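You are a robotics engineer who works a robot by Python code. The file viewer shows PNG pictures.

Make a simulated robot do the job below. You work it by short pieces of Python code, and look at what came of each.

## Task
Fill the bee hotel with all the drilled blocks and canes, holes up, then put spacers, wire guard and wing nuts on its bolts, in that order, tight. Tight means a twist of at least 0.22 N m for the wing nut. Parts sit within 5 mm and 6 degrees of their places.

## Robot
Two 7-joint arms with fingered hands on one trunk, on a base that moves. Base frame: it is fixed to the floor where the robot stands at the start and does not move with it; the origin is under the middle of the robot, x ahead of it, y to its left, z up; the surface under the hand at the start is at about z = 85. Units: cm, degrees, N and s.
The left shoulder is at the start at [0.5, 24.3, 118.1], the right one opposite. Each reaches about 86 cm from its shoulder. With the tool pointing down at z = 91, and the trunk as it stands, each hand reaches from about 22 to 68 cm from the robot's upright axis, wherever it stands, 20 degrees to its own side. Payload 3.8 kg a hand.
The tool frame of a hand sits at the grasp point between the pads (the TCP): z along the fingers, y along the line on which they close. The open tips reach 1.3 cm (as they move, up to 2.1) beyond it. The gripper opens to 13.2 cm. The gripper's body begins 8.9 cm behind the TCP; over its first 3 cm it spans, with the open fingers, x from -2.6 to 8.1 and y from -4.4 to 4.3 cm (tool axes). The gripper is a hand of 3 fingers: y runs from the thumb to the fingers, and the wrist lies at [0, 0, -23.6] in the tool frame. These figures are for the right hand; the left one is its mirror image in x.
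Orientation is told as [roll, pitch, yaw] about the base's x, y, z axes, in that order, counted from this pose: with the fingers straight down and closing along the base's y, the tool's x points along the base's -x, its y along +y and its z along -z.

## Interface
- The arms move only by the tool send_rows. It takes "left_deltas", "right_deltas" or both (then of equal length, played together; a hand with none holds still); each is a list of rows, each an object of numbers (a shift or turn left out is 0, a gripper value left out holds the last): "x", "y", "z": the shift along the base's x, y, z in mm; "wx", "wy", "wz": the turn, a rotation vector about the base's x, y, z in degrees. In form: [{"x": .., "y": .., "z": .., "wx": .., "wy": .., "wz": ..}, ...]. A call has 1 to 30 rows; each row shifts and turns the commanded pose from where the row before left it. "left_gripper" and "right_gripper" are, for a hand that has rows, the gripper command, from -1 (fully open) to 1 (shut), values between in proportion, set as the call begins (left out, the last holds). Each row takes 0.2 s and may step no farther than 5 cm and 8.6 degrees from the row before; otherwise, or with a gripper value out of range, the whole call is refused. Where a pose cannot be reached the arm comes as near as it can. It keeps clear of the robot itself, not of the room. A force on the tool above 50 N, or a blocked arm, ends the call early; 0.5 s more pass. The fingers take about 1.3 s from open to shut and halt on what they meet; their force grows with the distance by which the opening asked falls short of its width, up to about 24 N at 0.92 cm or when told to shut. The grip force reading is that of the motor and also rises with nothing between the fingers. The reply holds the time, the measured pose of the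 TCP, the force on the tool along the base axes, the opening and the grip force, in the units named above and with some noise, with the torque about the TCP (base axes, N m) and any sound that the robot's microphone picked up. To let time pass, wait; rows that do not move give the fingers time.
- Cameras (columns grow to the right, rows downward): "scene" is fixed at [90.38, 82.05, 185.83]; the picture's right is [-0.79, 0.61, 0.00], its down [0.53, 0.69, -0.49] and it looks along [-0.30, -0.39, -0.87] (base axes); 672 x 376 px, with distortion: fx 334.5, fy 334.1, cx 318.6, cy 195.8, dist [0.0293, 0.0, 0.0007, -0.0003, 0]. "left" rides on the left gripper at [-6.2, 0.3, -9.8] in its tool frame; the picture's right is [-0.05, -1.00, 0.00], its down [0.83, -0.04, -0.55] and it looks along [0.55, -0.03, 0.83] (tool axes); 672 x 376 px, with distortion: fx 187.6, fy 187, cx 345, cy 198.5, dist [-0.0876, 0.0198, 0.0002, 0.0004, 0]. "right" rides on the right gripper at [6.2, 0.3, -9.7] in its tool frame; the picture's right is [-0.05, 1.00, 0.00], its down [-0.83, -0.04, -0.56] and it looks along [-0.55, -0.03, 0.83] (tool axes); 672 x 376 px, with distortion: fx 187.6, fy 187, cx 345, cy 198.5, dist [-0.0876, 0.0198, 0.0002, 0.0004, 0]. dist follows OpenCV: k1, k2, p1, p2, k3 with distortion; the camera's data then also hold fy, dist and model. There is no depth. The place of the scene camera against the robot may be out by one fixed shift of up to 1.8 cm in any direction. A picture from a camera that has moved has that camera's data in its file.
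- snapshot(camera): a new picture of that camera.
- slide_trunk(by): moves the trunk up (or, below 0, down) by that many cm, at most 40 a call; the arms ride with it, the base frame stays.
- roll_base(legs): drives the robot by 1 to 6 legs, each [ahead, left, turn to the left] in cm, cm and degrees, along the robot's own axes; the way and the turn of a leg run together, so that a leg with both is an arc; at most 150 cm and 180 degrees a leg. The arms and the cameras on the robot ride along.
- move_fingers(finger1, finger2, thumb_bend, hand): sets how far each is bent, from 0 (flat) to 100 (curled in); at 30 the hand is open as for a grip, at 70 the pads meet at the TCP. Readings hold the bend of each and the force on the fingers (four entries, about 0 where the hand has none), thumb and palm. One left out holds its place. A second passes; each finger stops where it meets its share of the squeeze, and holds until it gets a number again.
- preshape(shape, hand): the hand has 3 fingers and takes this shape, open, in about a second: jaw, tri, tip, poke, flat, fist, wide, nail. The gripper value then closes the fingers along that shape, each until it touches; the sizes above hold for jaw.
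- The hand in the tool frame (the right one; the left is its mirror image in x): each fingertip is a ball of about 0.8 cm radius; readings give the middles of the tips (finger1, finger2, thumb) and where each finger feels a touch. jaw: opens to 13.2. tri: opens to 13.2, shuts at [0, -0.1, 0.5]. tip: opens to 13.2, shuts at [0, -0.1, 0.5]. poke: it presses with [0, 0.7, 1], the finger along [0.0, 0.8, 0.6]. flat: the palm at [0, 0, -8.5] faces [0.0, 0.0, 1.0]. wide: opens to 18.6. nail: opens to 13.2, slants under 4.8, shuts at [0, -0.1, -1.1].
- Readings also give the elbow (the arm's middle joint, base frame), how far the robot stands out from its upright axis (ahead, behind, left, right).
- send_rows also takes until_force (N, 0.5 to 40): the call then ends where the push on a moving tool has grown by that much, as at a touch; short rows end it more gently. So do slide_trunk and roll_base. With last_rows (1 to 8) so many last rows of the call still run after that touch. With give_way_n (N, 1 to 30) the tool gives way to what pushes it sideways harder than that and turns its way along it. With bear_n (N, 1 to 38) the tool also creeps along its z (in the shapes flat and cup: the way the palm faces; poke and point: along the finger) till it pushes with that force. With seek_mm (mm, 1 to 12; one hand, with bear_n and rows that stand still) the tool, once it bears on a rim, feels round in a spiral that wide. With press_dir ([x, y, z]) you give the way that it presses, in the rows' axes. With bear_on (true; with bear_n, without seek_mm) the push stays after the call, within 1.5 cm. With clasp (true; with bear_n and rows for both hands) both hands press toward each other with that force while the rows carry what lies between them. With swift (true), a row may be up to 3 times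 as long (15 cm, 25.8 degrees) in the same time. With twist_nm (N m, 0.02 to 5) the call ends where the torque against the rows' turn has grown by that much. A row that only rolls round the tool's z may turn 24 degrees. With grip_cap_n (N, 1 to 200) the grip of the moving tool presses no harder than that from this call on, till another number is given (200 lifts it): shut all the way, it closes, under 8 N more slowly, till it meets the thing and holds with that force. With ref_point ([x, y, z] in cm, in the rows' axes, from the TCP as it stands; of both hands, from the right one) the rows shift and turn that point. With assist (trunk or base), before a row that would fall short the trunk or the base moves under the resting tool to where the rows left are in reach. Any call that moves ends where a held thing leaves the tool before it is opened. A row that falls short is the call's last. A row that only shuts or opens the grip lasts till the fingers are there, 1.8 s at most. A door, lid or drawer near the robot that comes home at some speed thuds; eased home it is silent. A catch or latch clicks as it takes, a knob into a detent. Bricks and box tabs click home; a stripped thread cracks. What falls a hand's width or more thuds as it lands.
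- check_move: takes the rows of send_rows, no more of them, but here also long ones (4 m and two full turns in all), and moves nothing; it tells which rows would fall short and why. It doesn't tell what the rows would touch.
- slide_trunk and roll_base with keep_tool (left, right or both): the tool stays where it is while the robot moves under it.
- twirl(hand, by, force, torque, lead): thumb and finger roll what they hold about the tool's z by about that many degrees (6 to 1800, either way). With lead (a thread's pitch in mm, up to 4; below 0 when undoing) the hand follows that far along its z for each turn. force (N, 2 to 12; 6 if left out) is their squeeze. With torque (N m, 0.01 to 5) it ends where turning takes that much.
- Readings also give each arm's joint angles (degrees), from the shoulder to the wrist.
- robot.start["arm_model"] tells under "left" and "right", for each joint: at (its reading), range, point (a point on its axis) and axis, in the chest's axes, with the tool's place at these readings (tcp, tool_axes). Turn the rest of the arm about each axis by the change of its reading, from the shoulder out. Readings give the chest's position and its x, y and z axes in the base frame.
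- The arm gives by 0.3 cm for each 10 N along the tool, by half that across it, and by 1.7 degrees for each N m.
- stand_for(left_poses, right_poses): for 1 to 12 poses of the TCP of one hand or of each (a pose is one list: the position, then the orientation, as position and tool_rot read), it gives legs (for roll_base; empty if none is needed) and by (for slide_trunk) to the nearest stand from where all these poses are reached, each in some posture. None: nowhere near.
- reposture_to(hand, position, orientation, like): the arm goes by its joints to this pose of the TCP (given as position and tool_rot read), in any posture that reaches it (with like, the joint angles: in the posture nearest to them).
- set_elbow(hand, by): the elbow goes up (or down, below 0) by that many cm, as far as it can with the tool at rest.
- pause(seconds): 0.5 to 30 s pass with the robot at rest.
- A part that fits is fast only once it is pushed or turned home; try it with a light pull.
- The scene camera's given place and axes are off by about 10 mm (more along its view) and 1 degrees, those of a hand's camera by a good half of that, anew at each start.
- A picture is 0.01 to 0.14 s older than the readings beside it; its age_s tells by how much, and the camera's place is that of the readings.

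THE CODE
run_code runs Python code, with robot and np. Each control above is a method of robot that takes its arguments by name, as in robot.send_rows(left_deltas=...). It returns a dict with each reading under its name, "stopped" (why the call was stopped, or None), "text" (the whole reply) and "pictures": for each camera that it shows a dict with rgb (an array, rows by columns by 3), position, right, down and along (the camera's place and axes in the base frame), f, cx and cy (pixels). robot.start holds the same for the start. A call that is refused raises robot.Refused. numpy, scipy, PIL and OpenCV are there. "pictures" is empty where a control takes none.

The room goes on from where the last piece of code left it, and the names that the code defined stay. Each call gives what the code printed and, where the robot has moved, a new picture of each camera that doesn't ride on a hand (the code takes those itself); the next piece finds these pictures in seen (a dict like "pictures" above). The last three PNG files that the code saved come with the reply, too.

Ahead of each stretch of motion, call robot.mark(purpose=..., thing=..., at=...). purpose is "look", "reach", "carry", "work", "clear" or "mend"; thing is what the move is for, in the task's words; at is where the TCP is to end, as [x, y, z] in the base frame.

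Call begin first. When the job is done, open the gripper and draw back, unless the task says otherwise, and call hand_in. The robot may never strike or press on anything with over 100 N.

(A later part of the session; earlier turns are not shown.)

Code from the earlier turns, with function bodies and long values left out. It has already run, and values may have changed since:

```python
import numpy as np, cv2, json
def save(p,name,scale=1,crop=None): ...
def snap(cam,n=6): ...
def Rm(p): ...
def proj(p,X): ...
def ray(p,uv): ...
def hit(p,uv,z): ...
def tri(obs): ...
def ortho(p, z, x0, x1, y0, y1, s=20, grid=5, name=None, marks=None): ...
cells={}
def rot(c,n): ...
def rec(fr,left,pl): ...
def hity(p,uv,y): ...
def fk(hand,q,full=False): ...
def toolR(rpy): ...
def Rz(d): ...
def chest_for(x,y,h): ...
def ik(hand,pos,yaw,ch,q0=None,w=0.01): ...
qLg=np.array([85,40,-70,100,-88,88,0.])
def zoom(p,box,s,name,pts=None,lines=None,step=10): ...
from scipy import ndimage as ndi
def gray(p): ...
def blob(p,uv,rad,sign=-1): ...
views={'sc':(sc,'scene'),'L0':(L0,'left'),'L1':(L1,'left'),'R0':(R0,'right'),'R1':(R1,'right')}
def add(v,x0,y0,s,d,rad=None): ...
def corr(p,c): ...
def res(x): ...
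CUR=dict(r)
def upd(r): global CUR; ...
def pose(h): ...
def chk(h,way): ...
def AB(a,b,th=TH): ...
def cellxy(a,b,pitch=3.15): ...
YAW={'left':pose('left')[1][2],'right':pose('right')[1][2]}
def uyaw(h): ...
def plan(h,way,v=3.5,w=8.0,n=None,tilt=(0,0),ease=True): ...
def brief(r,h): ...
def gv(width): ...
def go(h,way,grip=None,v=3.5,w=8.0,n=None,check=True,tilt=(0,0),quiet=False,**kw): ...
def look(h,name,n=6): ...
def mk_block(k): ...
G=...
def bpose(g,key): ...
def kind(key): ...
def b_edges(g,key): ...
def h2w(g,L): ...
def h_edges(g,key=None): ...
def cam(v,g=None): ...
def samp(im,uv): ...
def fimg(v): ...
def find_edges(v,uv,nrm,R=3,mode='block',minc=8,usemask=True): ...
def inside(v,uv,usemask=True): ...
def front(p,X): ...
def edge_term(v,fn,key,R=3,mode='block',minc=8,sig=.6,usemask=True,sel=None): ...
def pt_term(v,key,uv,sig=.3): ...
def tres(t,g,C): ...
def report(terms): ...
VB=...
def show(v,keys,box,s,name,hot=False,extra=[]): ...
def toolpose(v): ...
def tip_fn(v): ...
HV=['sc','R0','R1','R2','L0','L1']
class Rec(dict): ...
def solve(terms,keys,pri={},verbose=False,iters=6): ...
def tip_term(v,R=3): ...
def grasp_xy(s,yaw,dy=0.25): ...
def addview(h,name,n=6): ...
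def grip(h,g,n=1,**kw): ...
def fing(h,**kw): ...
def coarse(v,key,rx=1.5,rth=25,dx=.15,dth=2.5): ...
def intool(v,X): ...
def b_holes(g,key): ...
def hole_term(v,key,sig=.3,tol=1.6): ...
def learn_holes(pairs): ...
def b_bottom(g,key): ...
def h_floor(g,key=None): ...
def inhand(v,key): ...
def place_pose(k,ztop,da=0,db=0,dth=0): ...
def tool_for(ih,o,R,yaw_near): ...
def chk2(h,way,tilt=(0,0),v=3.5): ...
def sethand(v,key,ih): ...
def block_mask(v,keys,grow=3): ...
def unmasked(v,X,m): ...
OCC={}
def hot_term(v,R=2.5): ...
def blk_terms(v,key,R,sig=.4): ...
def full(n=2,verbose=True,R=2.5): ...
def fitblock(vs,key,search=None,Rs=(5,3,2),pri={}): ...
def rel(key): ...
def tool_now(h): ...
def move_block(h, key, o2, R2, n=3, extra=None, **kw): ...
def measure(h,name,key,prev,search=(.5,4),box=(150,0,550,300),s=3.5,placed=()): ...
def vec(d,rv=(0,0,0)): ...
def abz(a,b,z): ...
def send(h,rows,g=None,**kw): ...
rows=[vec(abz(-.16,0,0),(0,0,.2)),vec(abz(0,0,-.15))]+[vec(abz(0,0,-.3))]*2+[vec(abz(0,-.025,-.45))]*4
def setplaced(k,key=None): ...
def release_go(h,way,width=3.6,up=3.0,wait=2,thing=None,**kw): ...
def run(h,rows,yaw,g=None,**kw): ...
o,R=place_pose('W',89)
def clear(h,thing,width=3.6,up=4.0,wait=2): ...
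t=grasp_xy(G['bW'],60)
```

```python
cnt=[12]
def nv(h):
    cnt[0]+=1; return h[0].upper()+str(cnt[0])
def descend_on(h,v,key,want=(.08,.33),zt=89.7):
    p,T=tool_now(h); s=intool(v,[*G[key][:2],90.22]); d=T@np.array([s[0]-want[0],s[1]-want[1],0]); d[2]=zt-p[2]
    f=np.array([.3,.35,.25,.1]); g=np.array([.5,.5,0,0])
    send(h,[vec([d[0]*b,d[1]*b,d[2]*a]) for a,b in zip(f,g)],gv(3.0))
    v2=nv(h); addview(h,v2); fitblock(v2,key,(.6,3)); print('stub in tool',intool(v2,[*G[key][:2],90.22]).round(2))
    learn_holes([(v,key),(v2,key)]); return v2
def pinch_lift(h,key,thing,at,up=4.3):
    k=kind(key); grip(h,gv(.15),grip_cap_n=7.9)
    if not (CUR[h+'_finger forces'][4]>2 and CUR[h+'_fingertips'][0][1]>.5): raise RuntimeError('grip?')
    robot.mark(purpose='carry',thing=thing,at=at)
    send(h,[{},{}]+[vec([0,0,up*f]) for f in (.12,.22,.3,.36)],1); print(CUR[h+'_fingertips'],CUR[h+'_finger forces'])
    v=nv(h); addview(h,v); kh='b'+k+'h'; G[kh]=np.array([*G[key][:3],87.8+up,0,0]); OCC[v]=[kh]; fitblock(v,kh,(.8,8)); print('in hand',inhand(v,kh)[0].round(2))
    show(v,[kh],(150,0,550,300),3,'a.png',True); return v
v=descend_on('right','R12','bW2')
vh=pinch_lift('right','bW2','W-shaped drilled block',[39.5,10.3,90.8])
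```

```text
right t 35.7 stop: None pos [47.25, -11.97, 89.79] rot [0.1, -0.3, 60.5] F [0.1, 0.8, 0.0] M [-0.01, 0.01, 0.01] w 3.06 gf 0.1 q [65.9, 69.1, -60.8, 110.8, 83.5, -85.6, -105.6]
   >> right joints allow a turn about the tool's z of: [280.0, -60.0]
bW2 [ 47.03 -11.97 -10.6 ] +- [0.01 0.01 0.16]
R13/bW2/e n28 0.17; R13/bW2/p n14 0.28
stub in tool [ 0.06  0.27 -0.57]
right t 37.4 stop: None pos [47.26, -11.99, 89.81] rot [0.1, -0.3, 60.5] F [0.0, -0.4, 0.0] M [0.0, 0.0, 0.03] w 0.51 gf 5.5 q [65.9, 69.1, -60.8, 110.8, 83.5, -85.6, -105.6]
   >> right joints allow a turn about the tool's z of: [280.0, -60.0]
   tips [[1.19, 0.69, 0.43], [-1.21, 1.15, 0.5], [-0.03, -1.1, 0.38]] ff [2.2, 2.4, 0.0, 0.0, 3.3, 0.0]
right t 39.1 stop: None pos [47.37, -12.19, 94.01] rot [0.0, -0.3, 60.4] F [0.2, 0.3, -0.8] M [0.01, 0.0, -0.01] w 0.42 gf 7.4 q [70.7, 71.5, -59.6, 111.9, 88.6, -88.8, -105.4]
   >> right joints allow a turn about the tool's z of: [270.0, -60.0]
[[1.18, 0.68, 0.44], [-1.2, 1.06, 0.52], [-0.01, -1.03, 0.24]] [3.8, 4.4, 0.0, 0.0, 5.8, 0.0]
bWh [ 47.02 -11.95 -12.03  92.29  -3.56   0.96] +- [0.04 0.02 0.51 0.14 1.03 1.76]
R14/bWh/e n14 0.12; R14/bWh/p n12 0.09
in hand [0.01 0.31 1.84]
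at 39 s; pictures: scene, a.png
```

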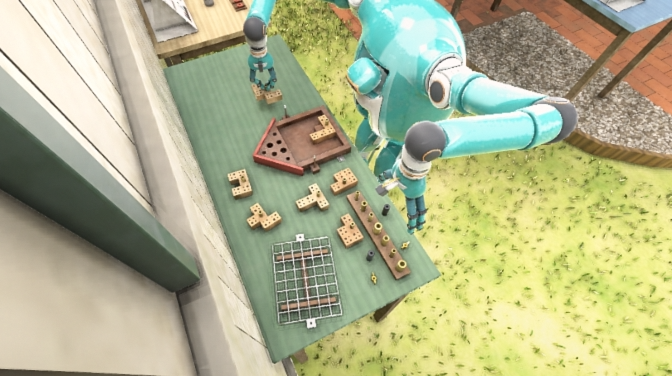

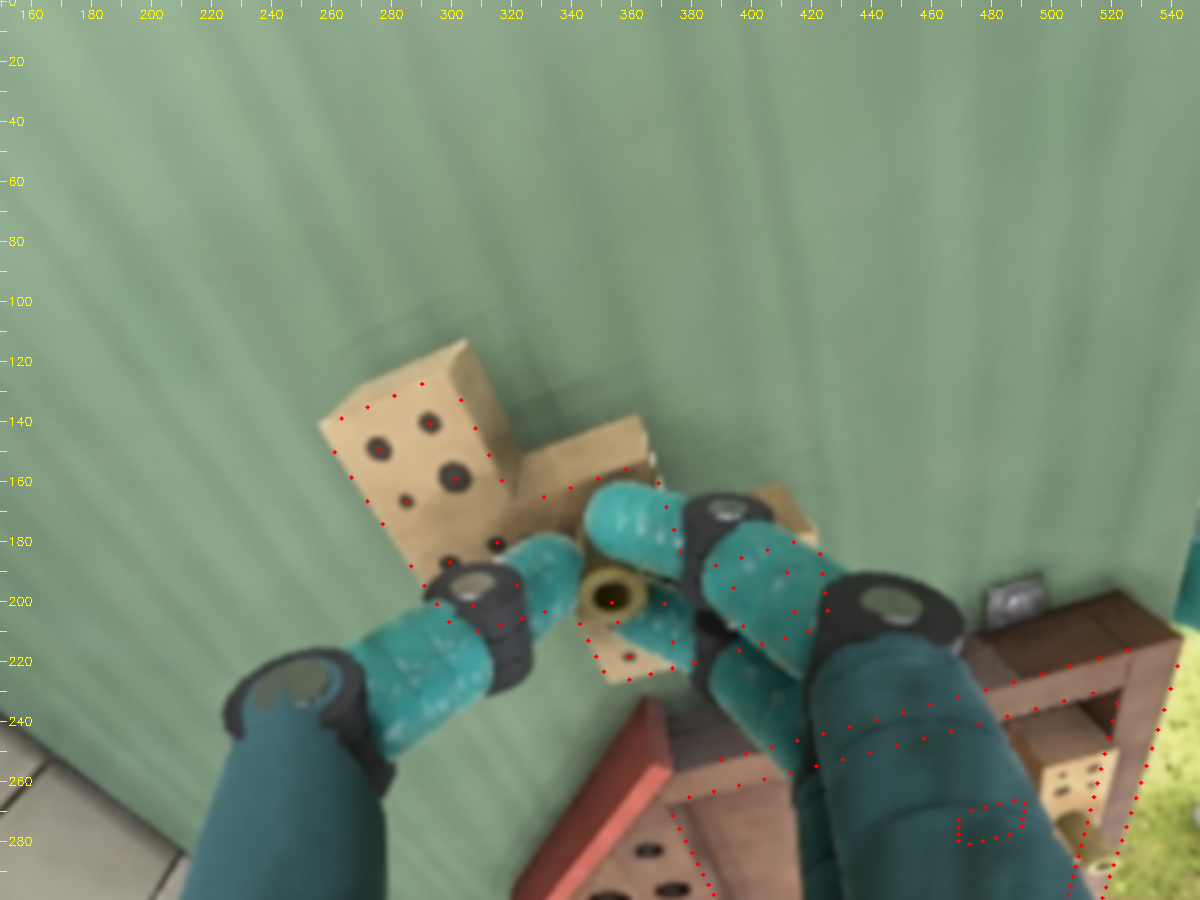

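```python
def b_bottom(g,key):
    X,Tg,N=b_edges(g,key); o,R=bpose(g,key); return X-R[:,2]*g['thick'][0],Tg,N
def stub_pt(g,key):
    o,R=bpose(g,key); return (o+R[:,2]*g['stubh'][0])[None]
def stub_term(v,key,sig=.3):
    p=cam(v); X=stub_pt(G,key); uv=proj(p,X)[0]; sc_=np.linalg.norm(proj(p,X+p['right'])[0]-uv)
    m=blob(views[v][0],uv,max(1.5,sc_*.5)); ok=np.linalg.norm(m-uv)<sc_*.45 and sc_>6 and 5<uv[1]<370
    return dict(v=v,fn=lambda g:stub_pt(g,key),m=m[None] if ok else np.zeros((0,2)),n=None,sig=sig,key=key+'s')
def top_mask(v,key):
    m=np.zeros((376,672),np.uint8); p=cam(v); P=G['pitch'][0]; o,R=bpose(G,key)
    for a,b in cells[kind(key)]:
        X=o+np.array([[a*P+i*P/2,b*P+j*P/2,0] for i in(-1,1) for j in(-1,1)])@R.T
        cv2.fillConvexPoly(m,cv2.convexHull(np.round(proj(p,X)).astype(np.int32)),1)
    return ndi.binary_dilation(m,iterations=3)
def blk_terms(v,key,R,sig=.4):
    oc=[k for k in OCC.get(v,[]) if k!=key and k.endswith('h')]; sel=None
    if oc: sel=unmasked(v,b_edges(G,key)[0],block_mask(v,oc))
    if key.endswith('p'): return [hole_term(v,key,sig,min(R,2))]
    out=[edge_term(v,b_edges,key,R,sel=sel,minc=5),hole_term(v,key,sig,R)]
    if key.endswith('h') and views[v][1]!='scene':
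        X,Tg,N=b_bottom(G,key); s2=(((cam(v)['position']-X)*N).sum(1)>1.5)&unmasked(v,X,top_mask(v,key))
        t=edge_term(v,b_bottom,key,R,'any',5,.8,sel=s2); t['key']=key+'b'; out+=[t,stub_term(v,key)]
    return out
for v_,k_ in [('R11','bVh')]:
    fitblock(v_,k_); rel(k_)
fitblock(vh,'bWh'); print(inhand(vh,'bWh')[0])
def scene(n=8):
    v='S'+str(cnt[0]); views[v]=(snap('scene',n),'scene'); return v
vs_=scene(); fitblock([vh,vs_],'bWh',Rs=(2,2))
show(vh,['bWh'],(230,80,470,260),5,'a.png',False,b_bottom(G,'bWh')[0]); show(vs_,['bWh'],(230,60,330,140),10,'b.png');
```

```text
bVh [36.98 14.06 78.77 89.03  0.21  0.08] +- [0.01 0.01 0.12 0.04 0.32 0.42]
R11/bVh/e n30 0.24; R11/bVh/p n24 0.11; R11/bVhb/e n2 0.58; R11/bVhs/p n2 0.02
bVh off a,b: [ 0.02 -0.03] ztop 89.03 tilt/yaw [ 0.2  0.1 -0.5]
bWh [ 47.03 -11.98 -11.64  92.19  -2.96   0.01] +- [0.02 0.02 0.2  0.04 0.27 0.32]
R14/bWh/e n15 0.14; R14/bWh/p n14 0.23; R14/bWhb/e n13 0.37; R14/bWhs/p n2 0.21
[0.03084817 0.28610355 1.93286609]
bWh [ 47.04 -11.98 -11.66  92.19  -2.97   0.01] +- [0.01 0.01 0.18 0.03 0.25 0.3 ]
bWh [ 47.04 -11.98 -11.66  92.19  -2.97   0.01] +- [0.01 0.01 0.18 0.03 0.25 0.3 ]
R14/bWh/e n15 0.15; R14/bWh/p n14 0.23; R14/bWhb/e n13 0.37; R14/bWhs/p n2 0.20; S14/bWh/e n35 0.16; S14/bWh/p n12 0.18
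at 39 s; pictures: a.png, b.png
```

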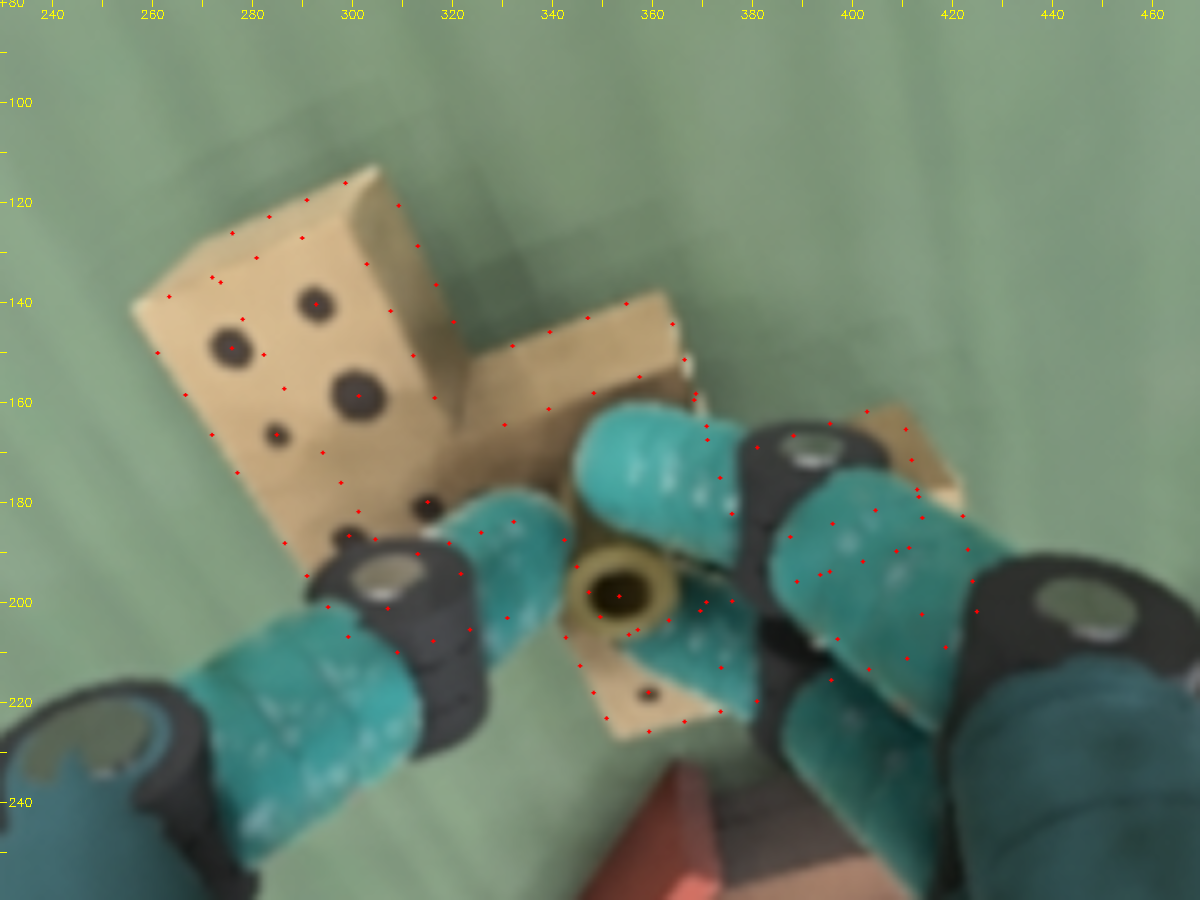

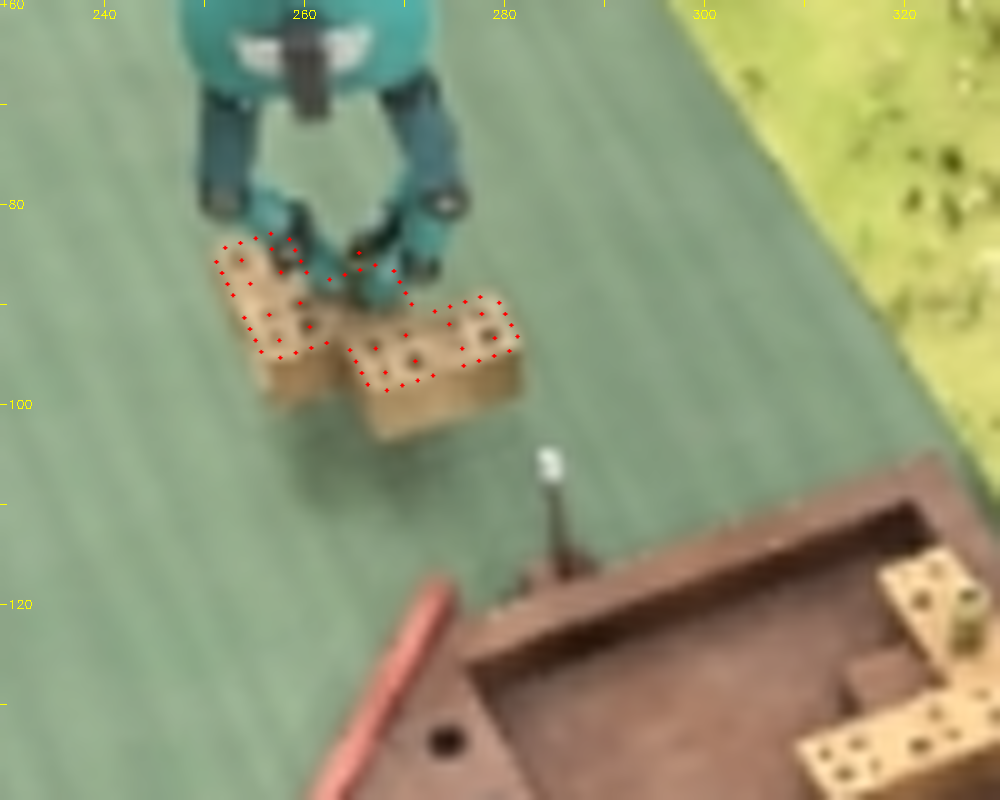

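```python
def measure(h,key,prev,search=(.5,4),box=(150,0,550,300),s=3.5,placed=None,usescene=False):
    placed=PLACED if placed is None else placed
    name=nv(h); ih=inhand(prev,key); addview(h,name); sethand(name,key,ih); OCC[name]=[key]+list(placed)
    fitblock(name,key,search,Rs=(4,2.5))
    for R in (3,2):
        tt=[hot_term(name,R)]+[t for k in placed for t in blk_terms(name,k,R,.8)]
        solve(tt,['v'+name],verbose=(R==2))
    report(tt)
    fitblock(name,key,None,Rs=(2.5,2)); rel(key)
    show(name,[key]+list(placed),box,s,'a.png',True); return name
PLACED=['bVp']
w_,tl=tool_for(inhand(vh,'bWh'),*place_pose('W',92.3),-30); print(np.round(w_,2),np.round(tl,2))
go('right',[[46,-9,100,45],[42.5,2,100.5,0],[w_[0]+.2,w_[1]-.8,97.5,w_[3]+2],w_],tilt=tl)
print(CUR['right_fingertips'],CUR['right_finger forces'])
vh=measure('right','bWh',vh)
```

```text
[ 39.3   10.11  94.23 -28.57] [-0.11 -3.2 ]
right t 42.6 stop: None pos [39.19, 10.14, 94.39] rot [1.4, -2.5, -28.8] F [0.4, 0.3, 0.0] M [0.05, 0.01, 0.0] w 0.4 gf 8.0 q [83.4, 43.1, -68.6, 129.6, 83.1, -92.9, 31.0]
   >> right joints allow a turn about the tool's z of: [140.0, -200.0]
[[1.18, 0.68, 0.44], [-1.2, 1.06, 0.52], [-0.01, -1.03, 0.24]] [4.4, 4.3, 0.0, 0.0, 5.4, 0.1]
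bWh [ 39.51  10.39 -99.68  92.35  -0.14   1.54] +- [0.01 0.02 0.2  0.03 0.3  0.27]
R15/bWh/e n21 0.27; R15/bWh/p n14 0.26; R15/bWhb/e n15 0.49; R15/bWhs/p n2 0.15
vR15 [-0.07  0.09 -0.07 -0.14 -0.02 -0.09] +- [0.07 0.07 0.07 0.03 0.03 0.02]
R15/hot/e n70 0.38; R15/bVp/p n32 0.49
bWh [ 39.35  10.3  -99.79  92.39  -0.13   1.68] +- [0.02 0.02 0.2  0.03 0.31 0.27]
R15/bWh/e n20 0.28; R15/bWh/p n14 0.30; R15/bWhb/e n16 0.46; R15/bWhs/p n2 0.19
bWh off a,b: [-0.15 -0.1 ] ztop 92.39 tilt/yaw [-0.4  1.6  0.9]
at 43 s; pictures: scene, a.png
```

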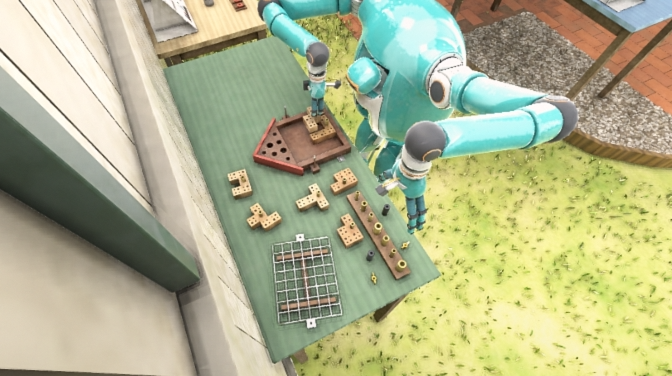

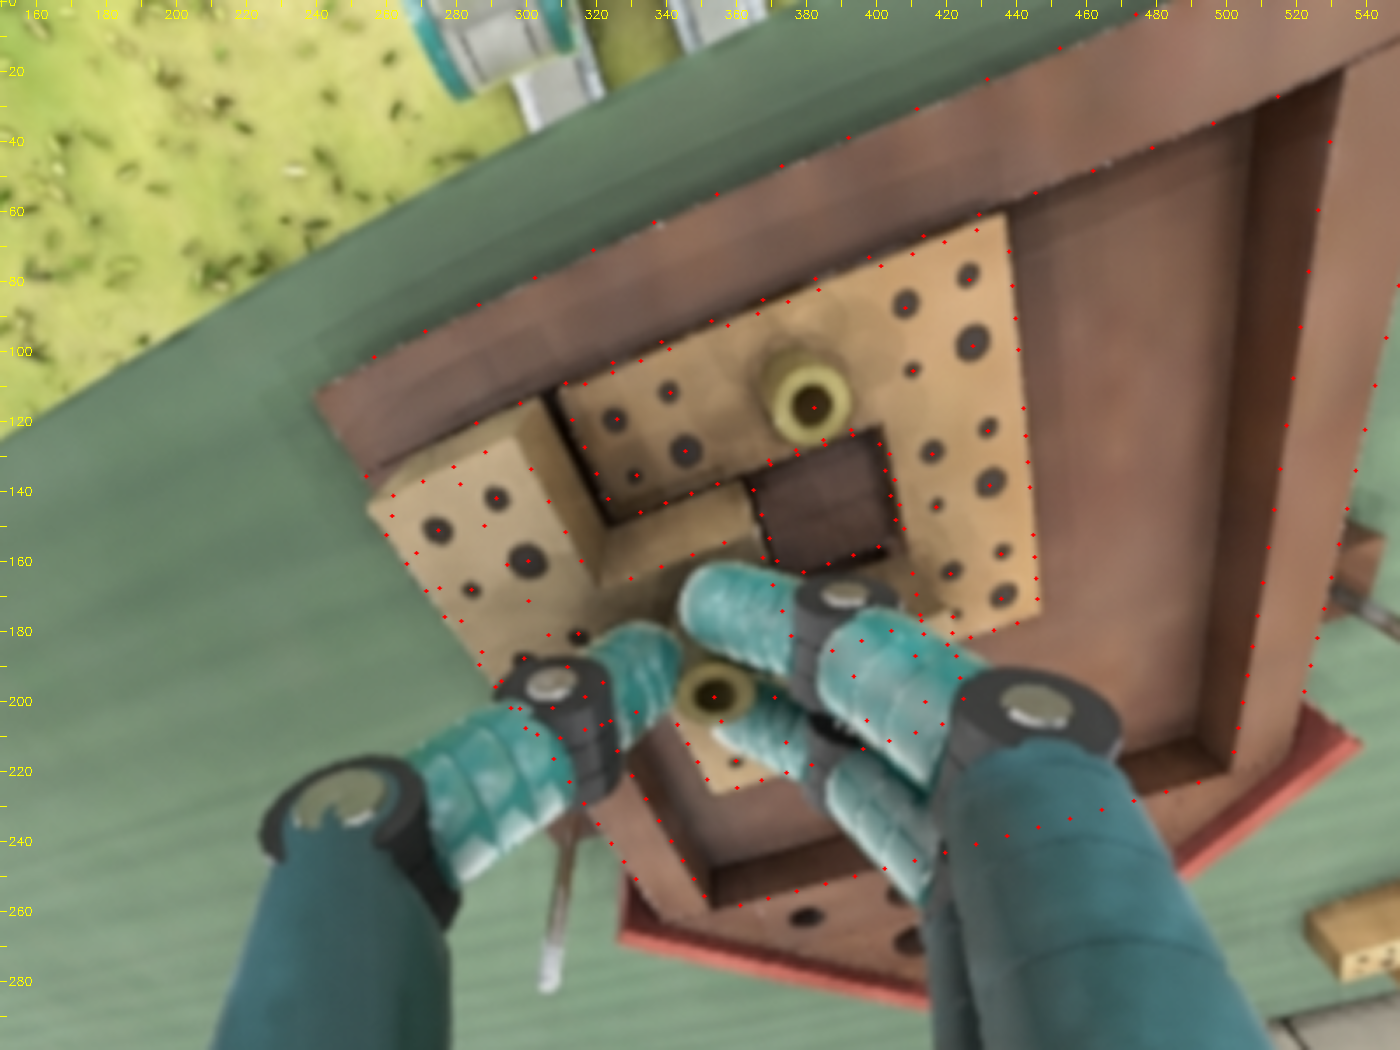

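```python
move_block('right','bWh',*place_pose('W',91.9,.12,0))
vh=measure('right','bWh',vh)
```

```text
right t 43.5 stop: None pos [39.46, 10.13, 93.85] rot [2.6, -3.8, -29.7] F [-0.6, -0.7, -0.8] M [-0.03, 0.01, -0.02] w 0.4 gf 8.0 q [82.8, 43.1, -69.3, 130.6, 80.5, -92.5, 32.5]
   >> right joints allow a turn about the tool's z of: [140.0, -200.0]
bWh [  39.73   10.3  -100.66   91.81   -0.01   -0.03] +- [0.01 0.01 0.19 0.03 0.28 0.26]
R16/bWh/e n23 0.32; R16/bWh/p n14 0.27; R16/bWhb/e n16 0.32; R16/bWhs/p n2 0.12
vR16 [-0.09 -0.02 -0.   -0.06 -0.06 -0.12] +- [0.07 0.06 0.07 0.03 0.03 0.02]
R16/hot/e n67 0.29; R16/bVp/p n32 0.41
bWh [  39.58   10.32 -100.65   91.86    0.02   -0.  ] +- [0.01 0.01 0.19 0.03 0.29 0.26]
R16/bWh/e n21 0.29; R16/bWh/p n14 0.33; R16/bWhb/e n16 0.24; R16/bWhs/p n2 0.11
bWh off a,b: [ 0.07 -0.03] ztop 91.86 tilt/yaw [0. 0. 0.]
at 44 s; pictures: scene, a.png
```

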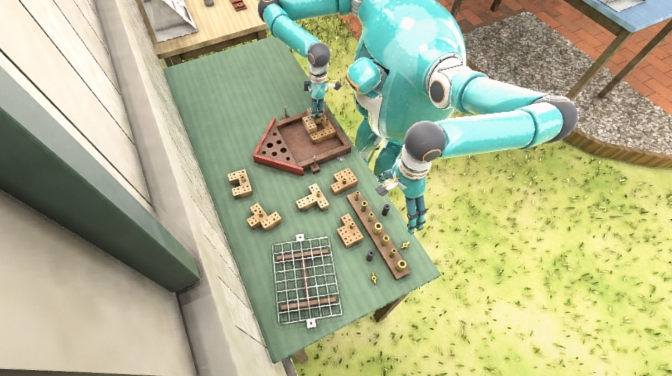

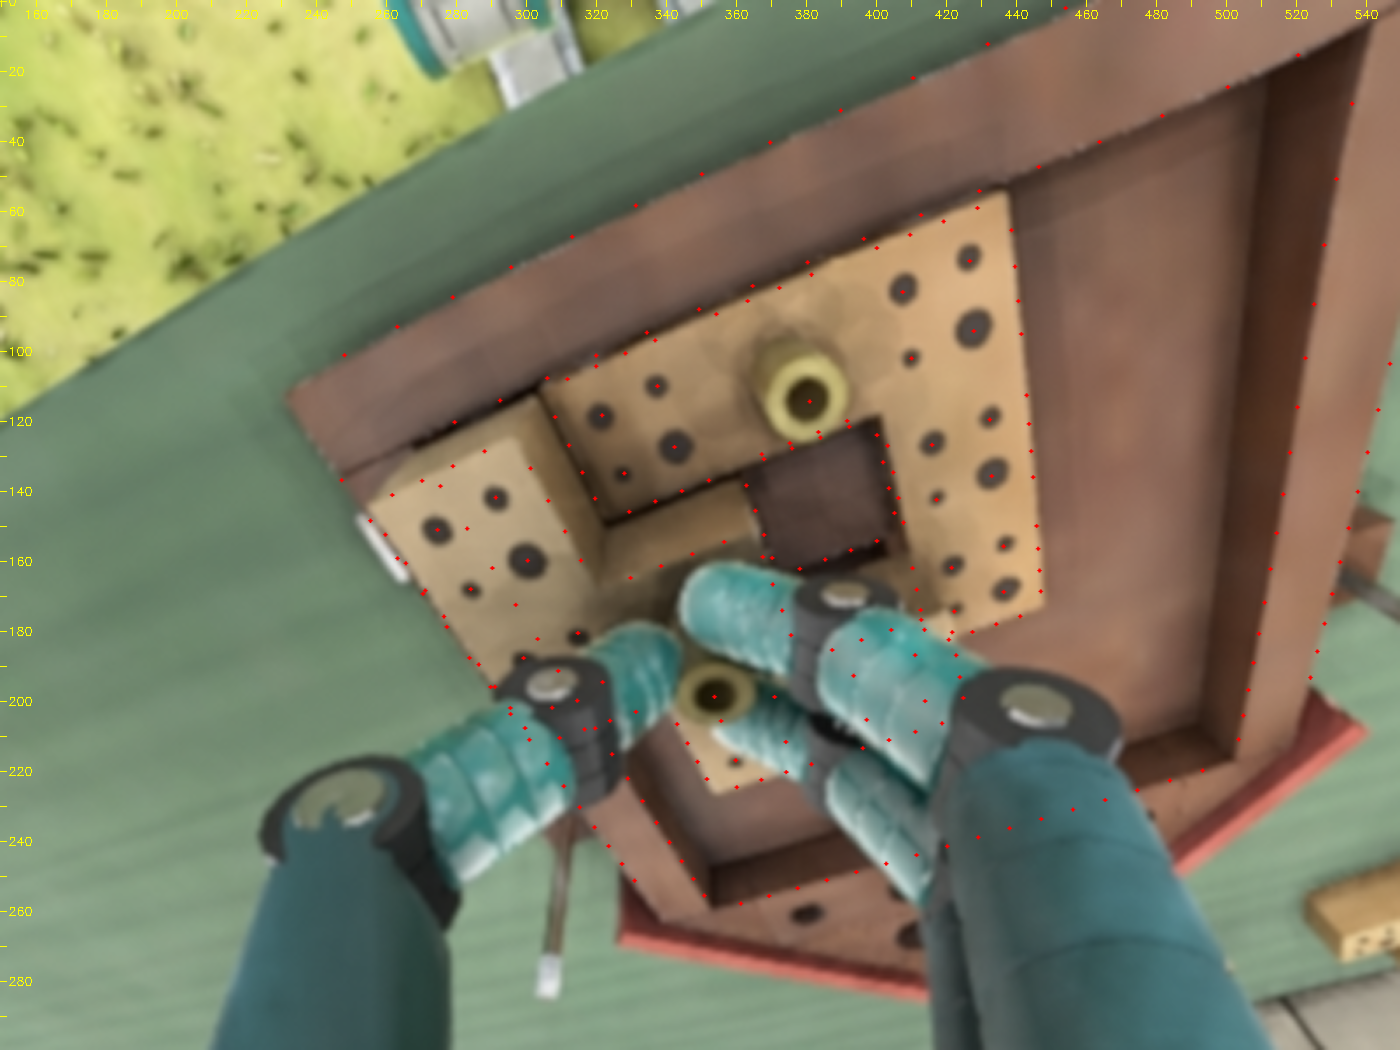

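```python
rows=[vec(abz(.02,.02,-.25))]+[vec(abz(0,0,-.35))]*2+[vec(abz(0,0,-.45))]*2+[vec(abz(-.05,0,-.4))]*3
send('right',rows,until_force=2.5)
vh=measure('right','bWh',vh)
```

```text
right t 46.0 stop: stopped in row 8 (right hand): the force on the tool changed by as much as was asked; the commanded pose now lies on the row's line, as far along as the tool got pos [39.43, 10.27, 90.87] rot [2.6, -3.8, -29.6] F [-0.3, -0.4, 1.8] M [-0.01, 0.01, -0.01] w 0.4 gf 8.5 q [79.9, 42.1, -72.4, 129.8, 75.6, -90.9, 32.2]
   >> right joints allow a turn about the tool's z of: [140.0, -210.0]
   >> stopped in row 8 (right hand): the force on the tool changed by as much as was asked; the commanded pose now lies on the row's line, as far along as the tool got
bWh [  39.69   10.54 -100.24   89.04   -0.17   -0.61] +- [0.01 0.01 0.19 0.03 0.3  0.27]
R17/bWh/e n25 0.39; R17/bWh/p n14 0.12; R17/bWhb/e n8 0.61; R17/bWhs/p n2 0.09
vR17 [-0.03  0.04 -0.03 -0.18 -0.06  0.03] +- [0.06 0.07 0.07 0.03 0.02 0.02]
R17/hot/e n72 0.37; R17/bVp/p n8 0.32
bWh [  39.56   10.39 -100.31   88.97   -0.26   -0.52] +- [0.01 0.01 0.19 0.03 0.3  0.27]
R17/bWh/e n25 0.33; R17/bWh/p n14 0.18; R17/bWhb/e n6 0.39; R17/bWhs/p n2 0.06
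bWh off a,b: [0.04 0.04] ztop 88.97 tilt/yaw [-0.2 -0.6  0.4]
at 46 s; pictures: scene, a.png
```

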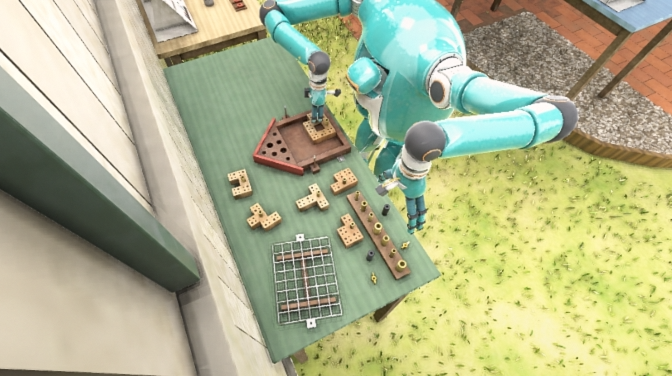

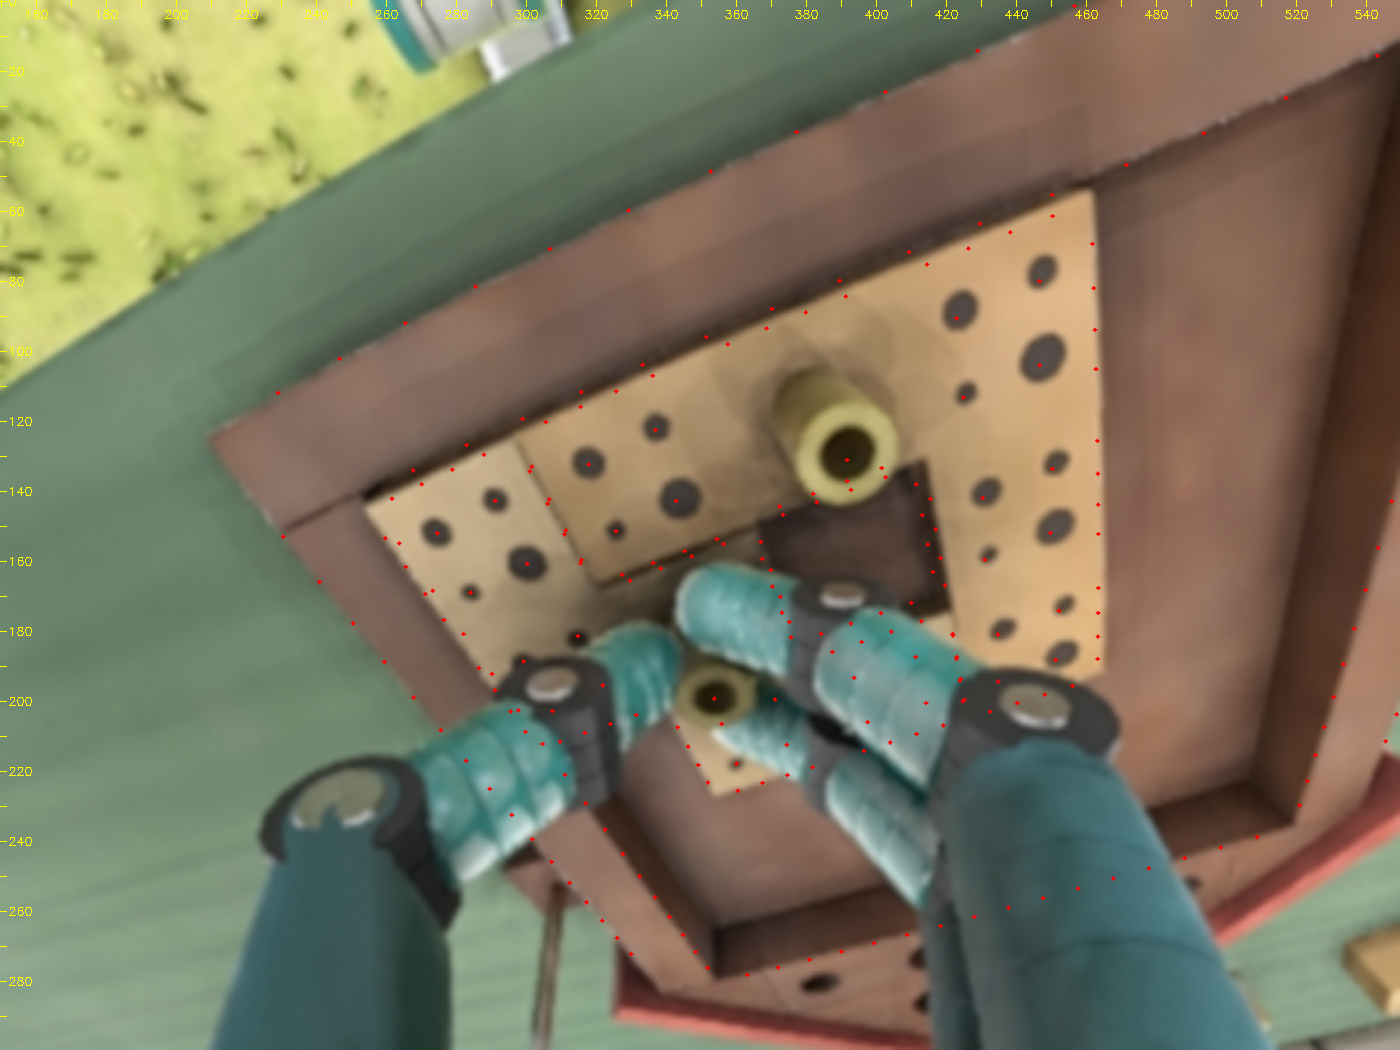

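```python
setplaced('W'); PLACED=['bVp','bWp']
clear('right','W-shaped drilled block',up=4.5)
robot.mark(purpose='clear',thing='W-shaped drilled block',at=[42,-20,102])
go('right',[[41,2,100,-10],[42,-20,102,60]],grip=-1)
vR=nv('right'); addview('right',vR); show(vR,PLACED,(150,100,550,376),3.5,'a.png',True)
print(CUR['left_position'],CUR['left_joint angles'])
t=grasp_xy(G['bP2'],-9.3); o,R=place_pose('P2',89)
chk('left',[[t[0],t[1],94,-9.3],[t[0],t[1],89.7,-9.3],[t[0],t[1],97,-9.3],[47,34,101,35],[o[0],o[1],97,79],[o[0],o[1],90.8,79]])
ch=(np.array(CUR['chest position']),np.array(CUR['chest axes']).T)
q1,e=ik('left',[t[0],t[1],99],-9.3,ch,qLg); q0=np.array(CUR['left_joint angles']); print(q1.round(0),e)
for s_ in np.linspace(0,1,7):
    P_,T_=fk('left',q0+(q1-q0)*s_); print((ch[1]@P_+ch[0]).round(1),(ch[1]@T_)[:,2].round(2))
```

```text
right t 48.1 stop: None pos [39.37, 10.21, 95.48] rot [2.6, -3.8, -29.6] F [0.3, -0.1, 0.5] M [0.0, 0.01, -0.01] w 3.68 gf 0.0 q [84.3, 43.3, -67.5, 130.9, 83.1, -93.6, 32.9]
   >> right joints allow a turn about the tool's z of: [140.0, -200.0]
right t 51.2 stop: None pos [41.97, -19.93, 101.96] rot [-0.4, -0.4, 59.9] F [-1.1, 0.2, 0.5] M [-0.02, 0.01, 0.0] w 13.2 gf 0.1 q [69.7, 90.2, -52.5, 116.1, 100.3, -91.2, -116.3]
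   >> right joints allow a turn about the tool's z of: [290.0, -50.0]
[52.41, 62.45, 115.2] [11.3, 119.1, 6.9, 96.7, -59.8, 96.2, -77.4]
left hand would fall short: row 5, 6 (row 5: joint 1, 2 at its end (1 is at the shoulder); short by 13.1 cm and 36.0 degrees; another posture of the arm reaches the last pose; with assist the robot looks for a place from which the rows are in reach)
[ 76.  95. -68. 112. -80.  83. -54.] 0.00017772250102537484
[ 52.4  62.4 115.1] [ 0. -0. -1.]
[ 52.7  63.2 112. ] [ 0.01 -0.02 -1.  ]
[ 53.3  62.8 108.7] [ 0.   -0.04 -1.  ]
[ 54.   61.1 105.6] [-0.   -0.05 -1.  ]
[ 54.8  58.6 102.9] [-0.01 -0.05 -1.  ]
[ 55.5  55.6 100.6] [-0.01 -0.03 -1.  ]
[55.9 52.5 99. ] [ 0.  0. -1.]
at 51 s; pictures: scene, a.png
```

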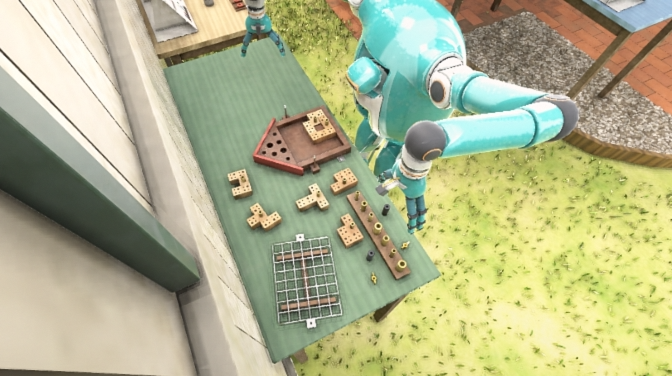

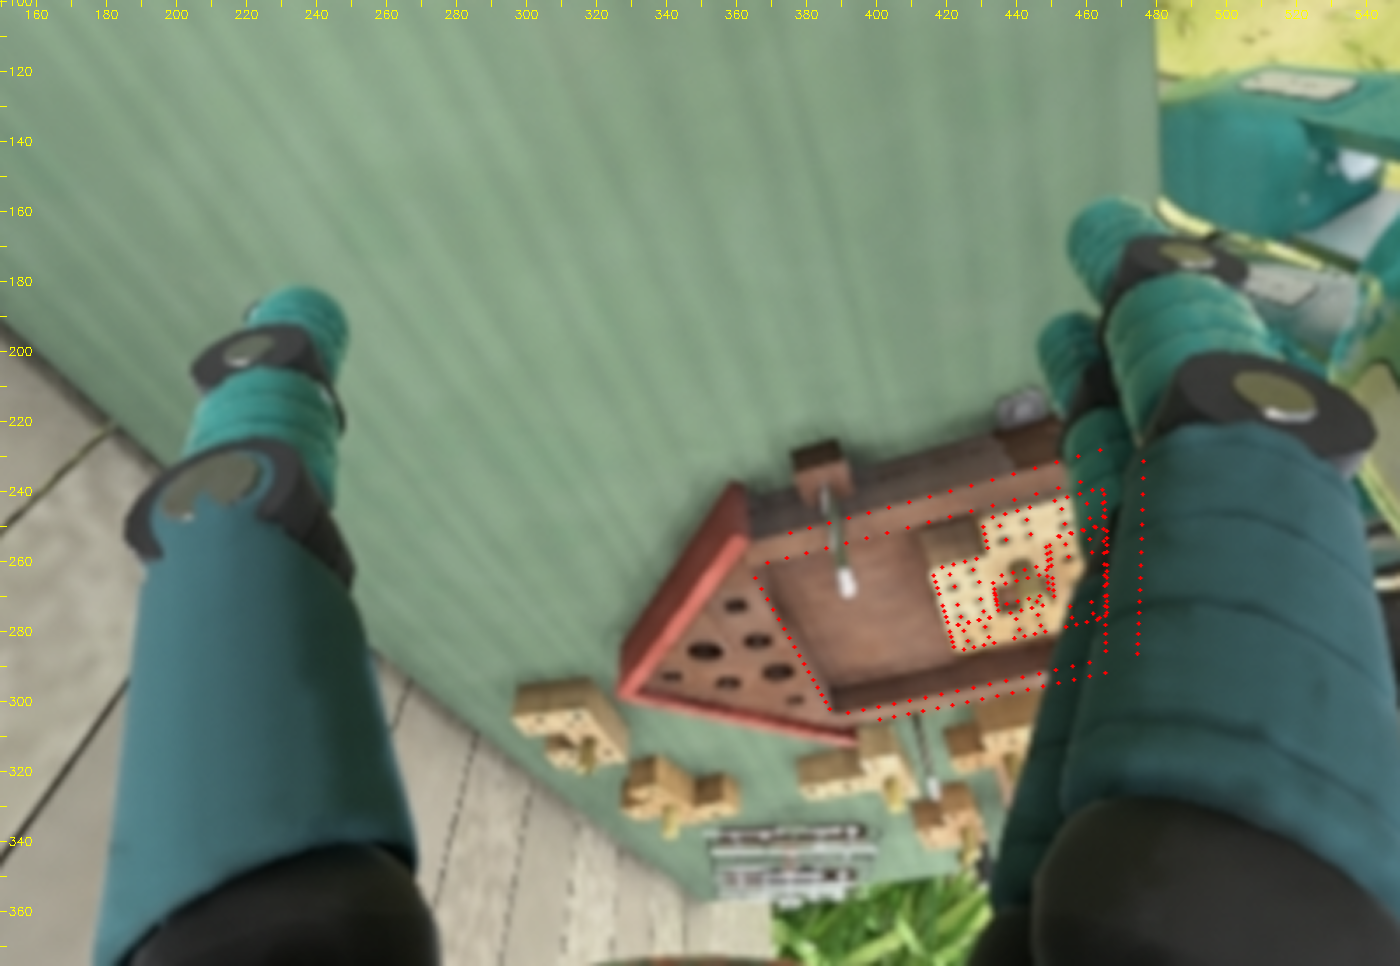

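```python
robot.mark(purpose='reach',thing='P-shaped drilled block',at=[t[0],t[1],89.7])
upd(robot.preshape(shape='tip',hand='left'))
r=upd(robot.reposture_to(hand='left',position=[float(t[0]),float(t[1]),98.5],orientation=[0,0,-9.3],like=[76,92,-68,112,-81,83,-52])); brief(r,'left'); YAW['left']=-9.3
v=nv('left'); addview('left',v); show(v,['bP2','bP1','bT'],(100,0,672,300),2.6,'a.png',True); save(views[v][0],'b.png',2)
```

```text
left t 54.9 stop: None pos [55.79, 52.43, 98.45] rot [0.2, -0.1, -9.2] F [1.2, -0.8, -0.2] M [-0.01, -0.01, -0.01] w 13.21 gf 0.1 q [72.7, 94.5, -64.9, 112.6, -80.8, 83.1, -53.0]
at 55 s; pictures: scene, a.png, b.png
```

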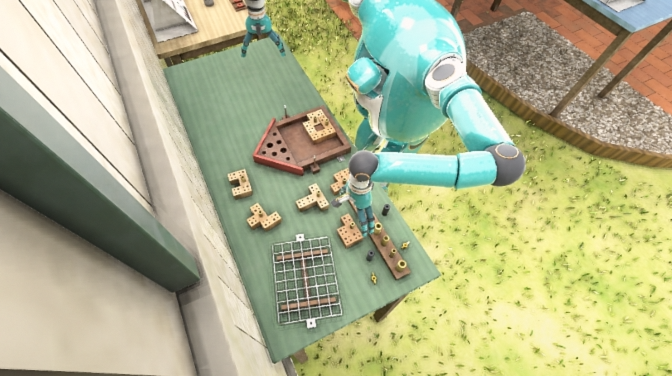

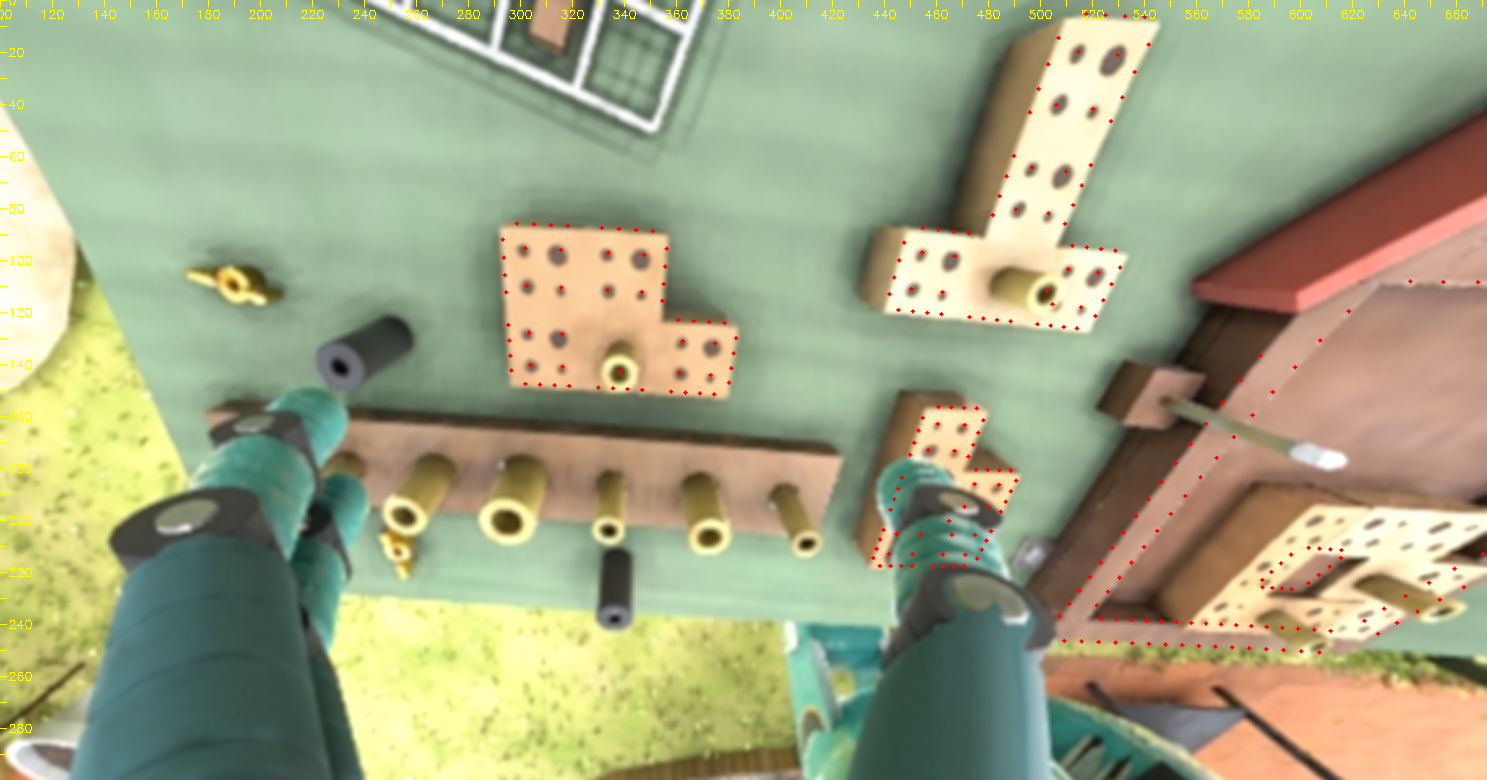

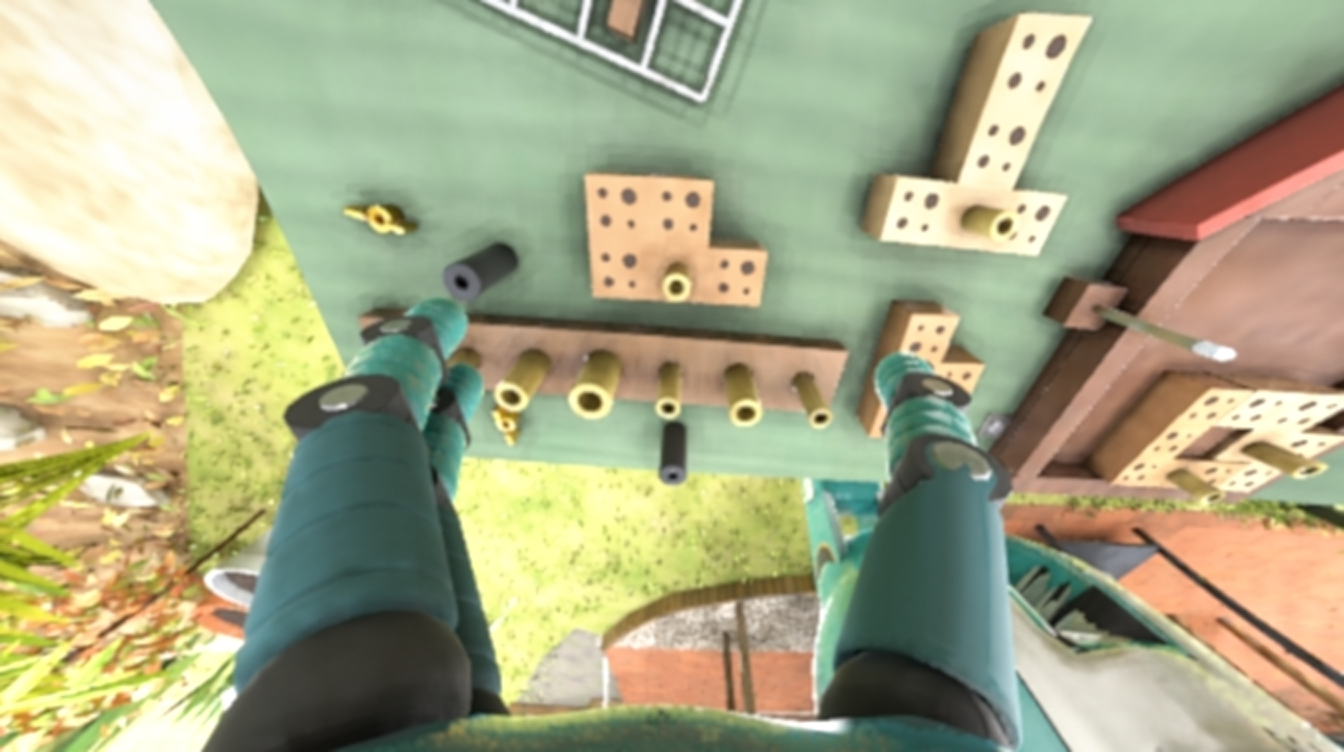

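```python
VB[v]=['bP2','bT','bP1']; HV+=['R12','R15','R16']; VB['R12']=['bW']; VB['R13']=['bW']
OCC[v]=['bVp','bWp']; HV.append(v)
terms=full(2,verbose=['zb','hot','inn','right','left','zr','bP2','bT','bP1','v'+v])
def descend_on(h,v,key,want=(.05,.3),zt=89.7,width=3.0):
    p,T=tool_now(h); s=intool(v,[*G[key][:2],90.22]); d=T@np.array([s[0]-want[0],s[1]-want[1],0]); d[2]=zt-p[2]
    if d[2]>-5: f=np.array([.3,.35,.25,.1]); g=np.array([.5,.5,0,0])
    else: f=np.array([.1,.2,.25,.22,.15,.08]); g=np.array([.3,.4,.3,0,0,0])
    send(h,[vec([d[0]*b,d[1]*b,d[2]*a]) for a,b in zip(f,g)],gv(width))
    v2=nv(h); addview(h,v2); k2=key+'x'; G[k2]=G[key].copy(); fitblock(v2,k2,(.6,3)); print('stub in tool',intool(v2,[*G[k2][:2],90.22]).round(2))
    learn_holes([(v2,k2)]); show(v2,[k2],(150,0,550,300),3,'a.png',True); return v2
v2=descend_on('left',v,'bP2',want=(-.03,.3))
```

```text
zb [87.83] +- [0.11]
hot [ 45.13  14.18 -10.67] +- [0.03 0.03 0.08]
inn [9.65] +- [0.01]
zr [88.42] +- [0.11]
left [ 0.08 -0.5   0.17  0.29  0.73  0.  ] +- [0.09 0.08 0.08 0.08 0.09 0.11]
right [ 0.31  0.37  0.34 -0.12  0.05 -0.12] +- [0.04 0.06 0.07 0.04 0.07 0.1 ]
bT [57.66 36.81 -8.9 ] +- [0.05 0.05 0.13]
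bP1 [47.5  38.11 -7.03] +- [0.05 0.04 0.16]
bP2 [56.   52.74 -9.29] +- [0.06 0.06 0.14]
vL19 [-0.04  0.04 -0.01  0.03 -0.07  0.  ] +- [0.08 0.07 0.07 0.05 0.05 0.05]
left t 56.5 stop: None pos [56.1, 52.43, 89.8] rot [0.1, 0.0, -9.2] F [-0.4, 0.5, 0.0] M [-0.01, 0.03, -0.01] w 4.89 gf 0.2 q [64.2, 89.6, -68.6, 111.3, -89.2, 73.3, -51.4]
   >> left joints allow a turn about the tool's z of: [120.0, -220.0]
bP2x [55.95 52.67 -9.21] +- [0.01 0.01 0.14]
L20/bP2x/e n26 0.11; L20/bP2x/p n24 0.44
stub in tool [ 0.07  0.29 -0.7 ]
at 57 s; pictures: scene, a.png
```

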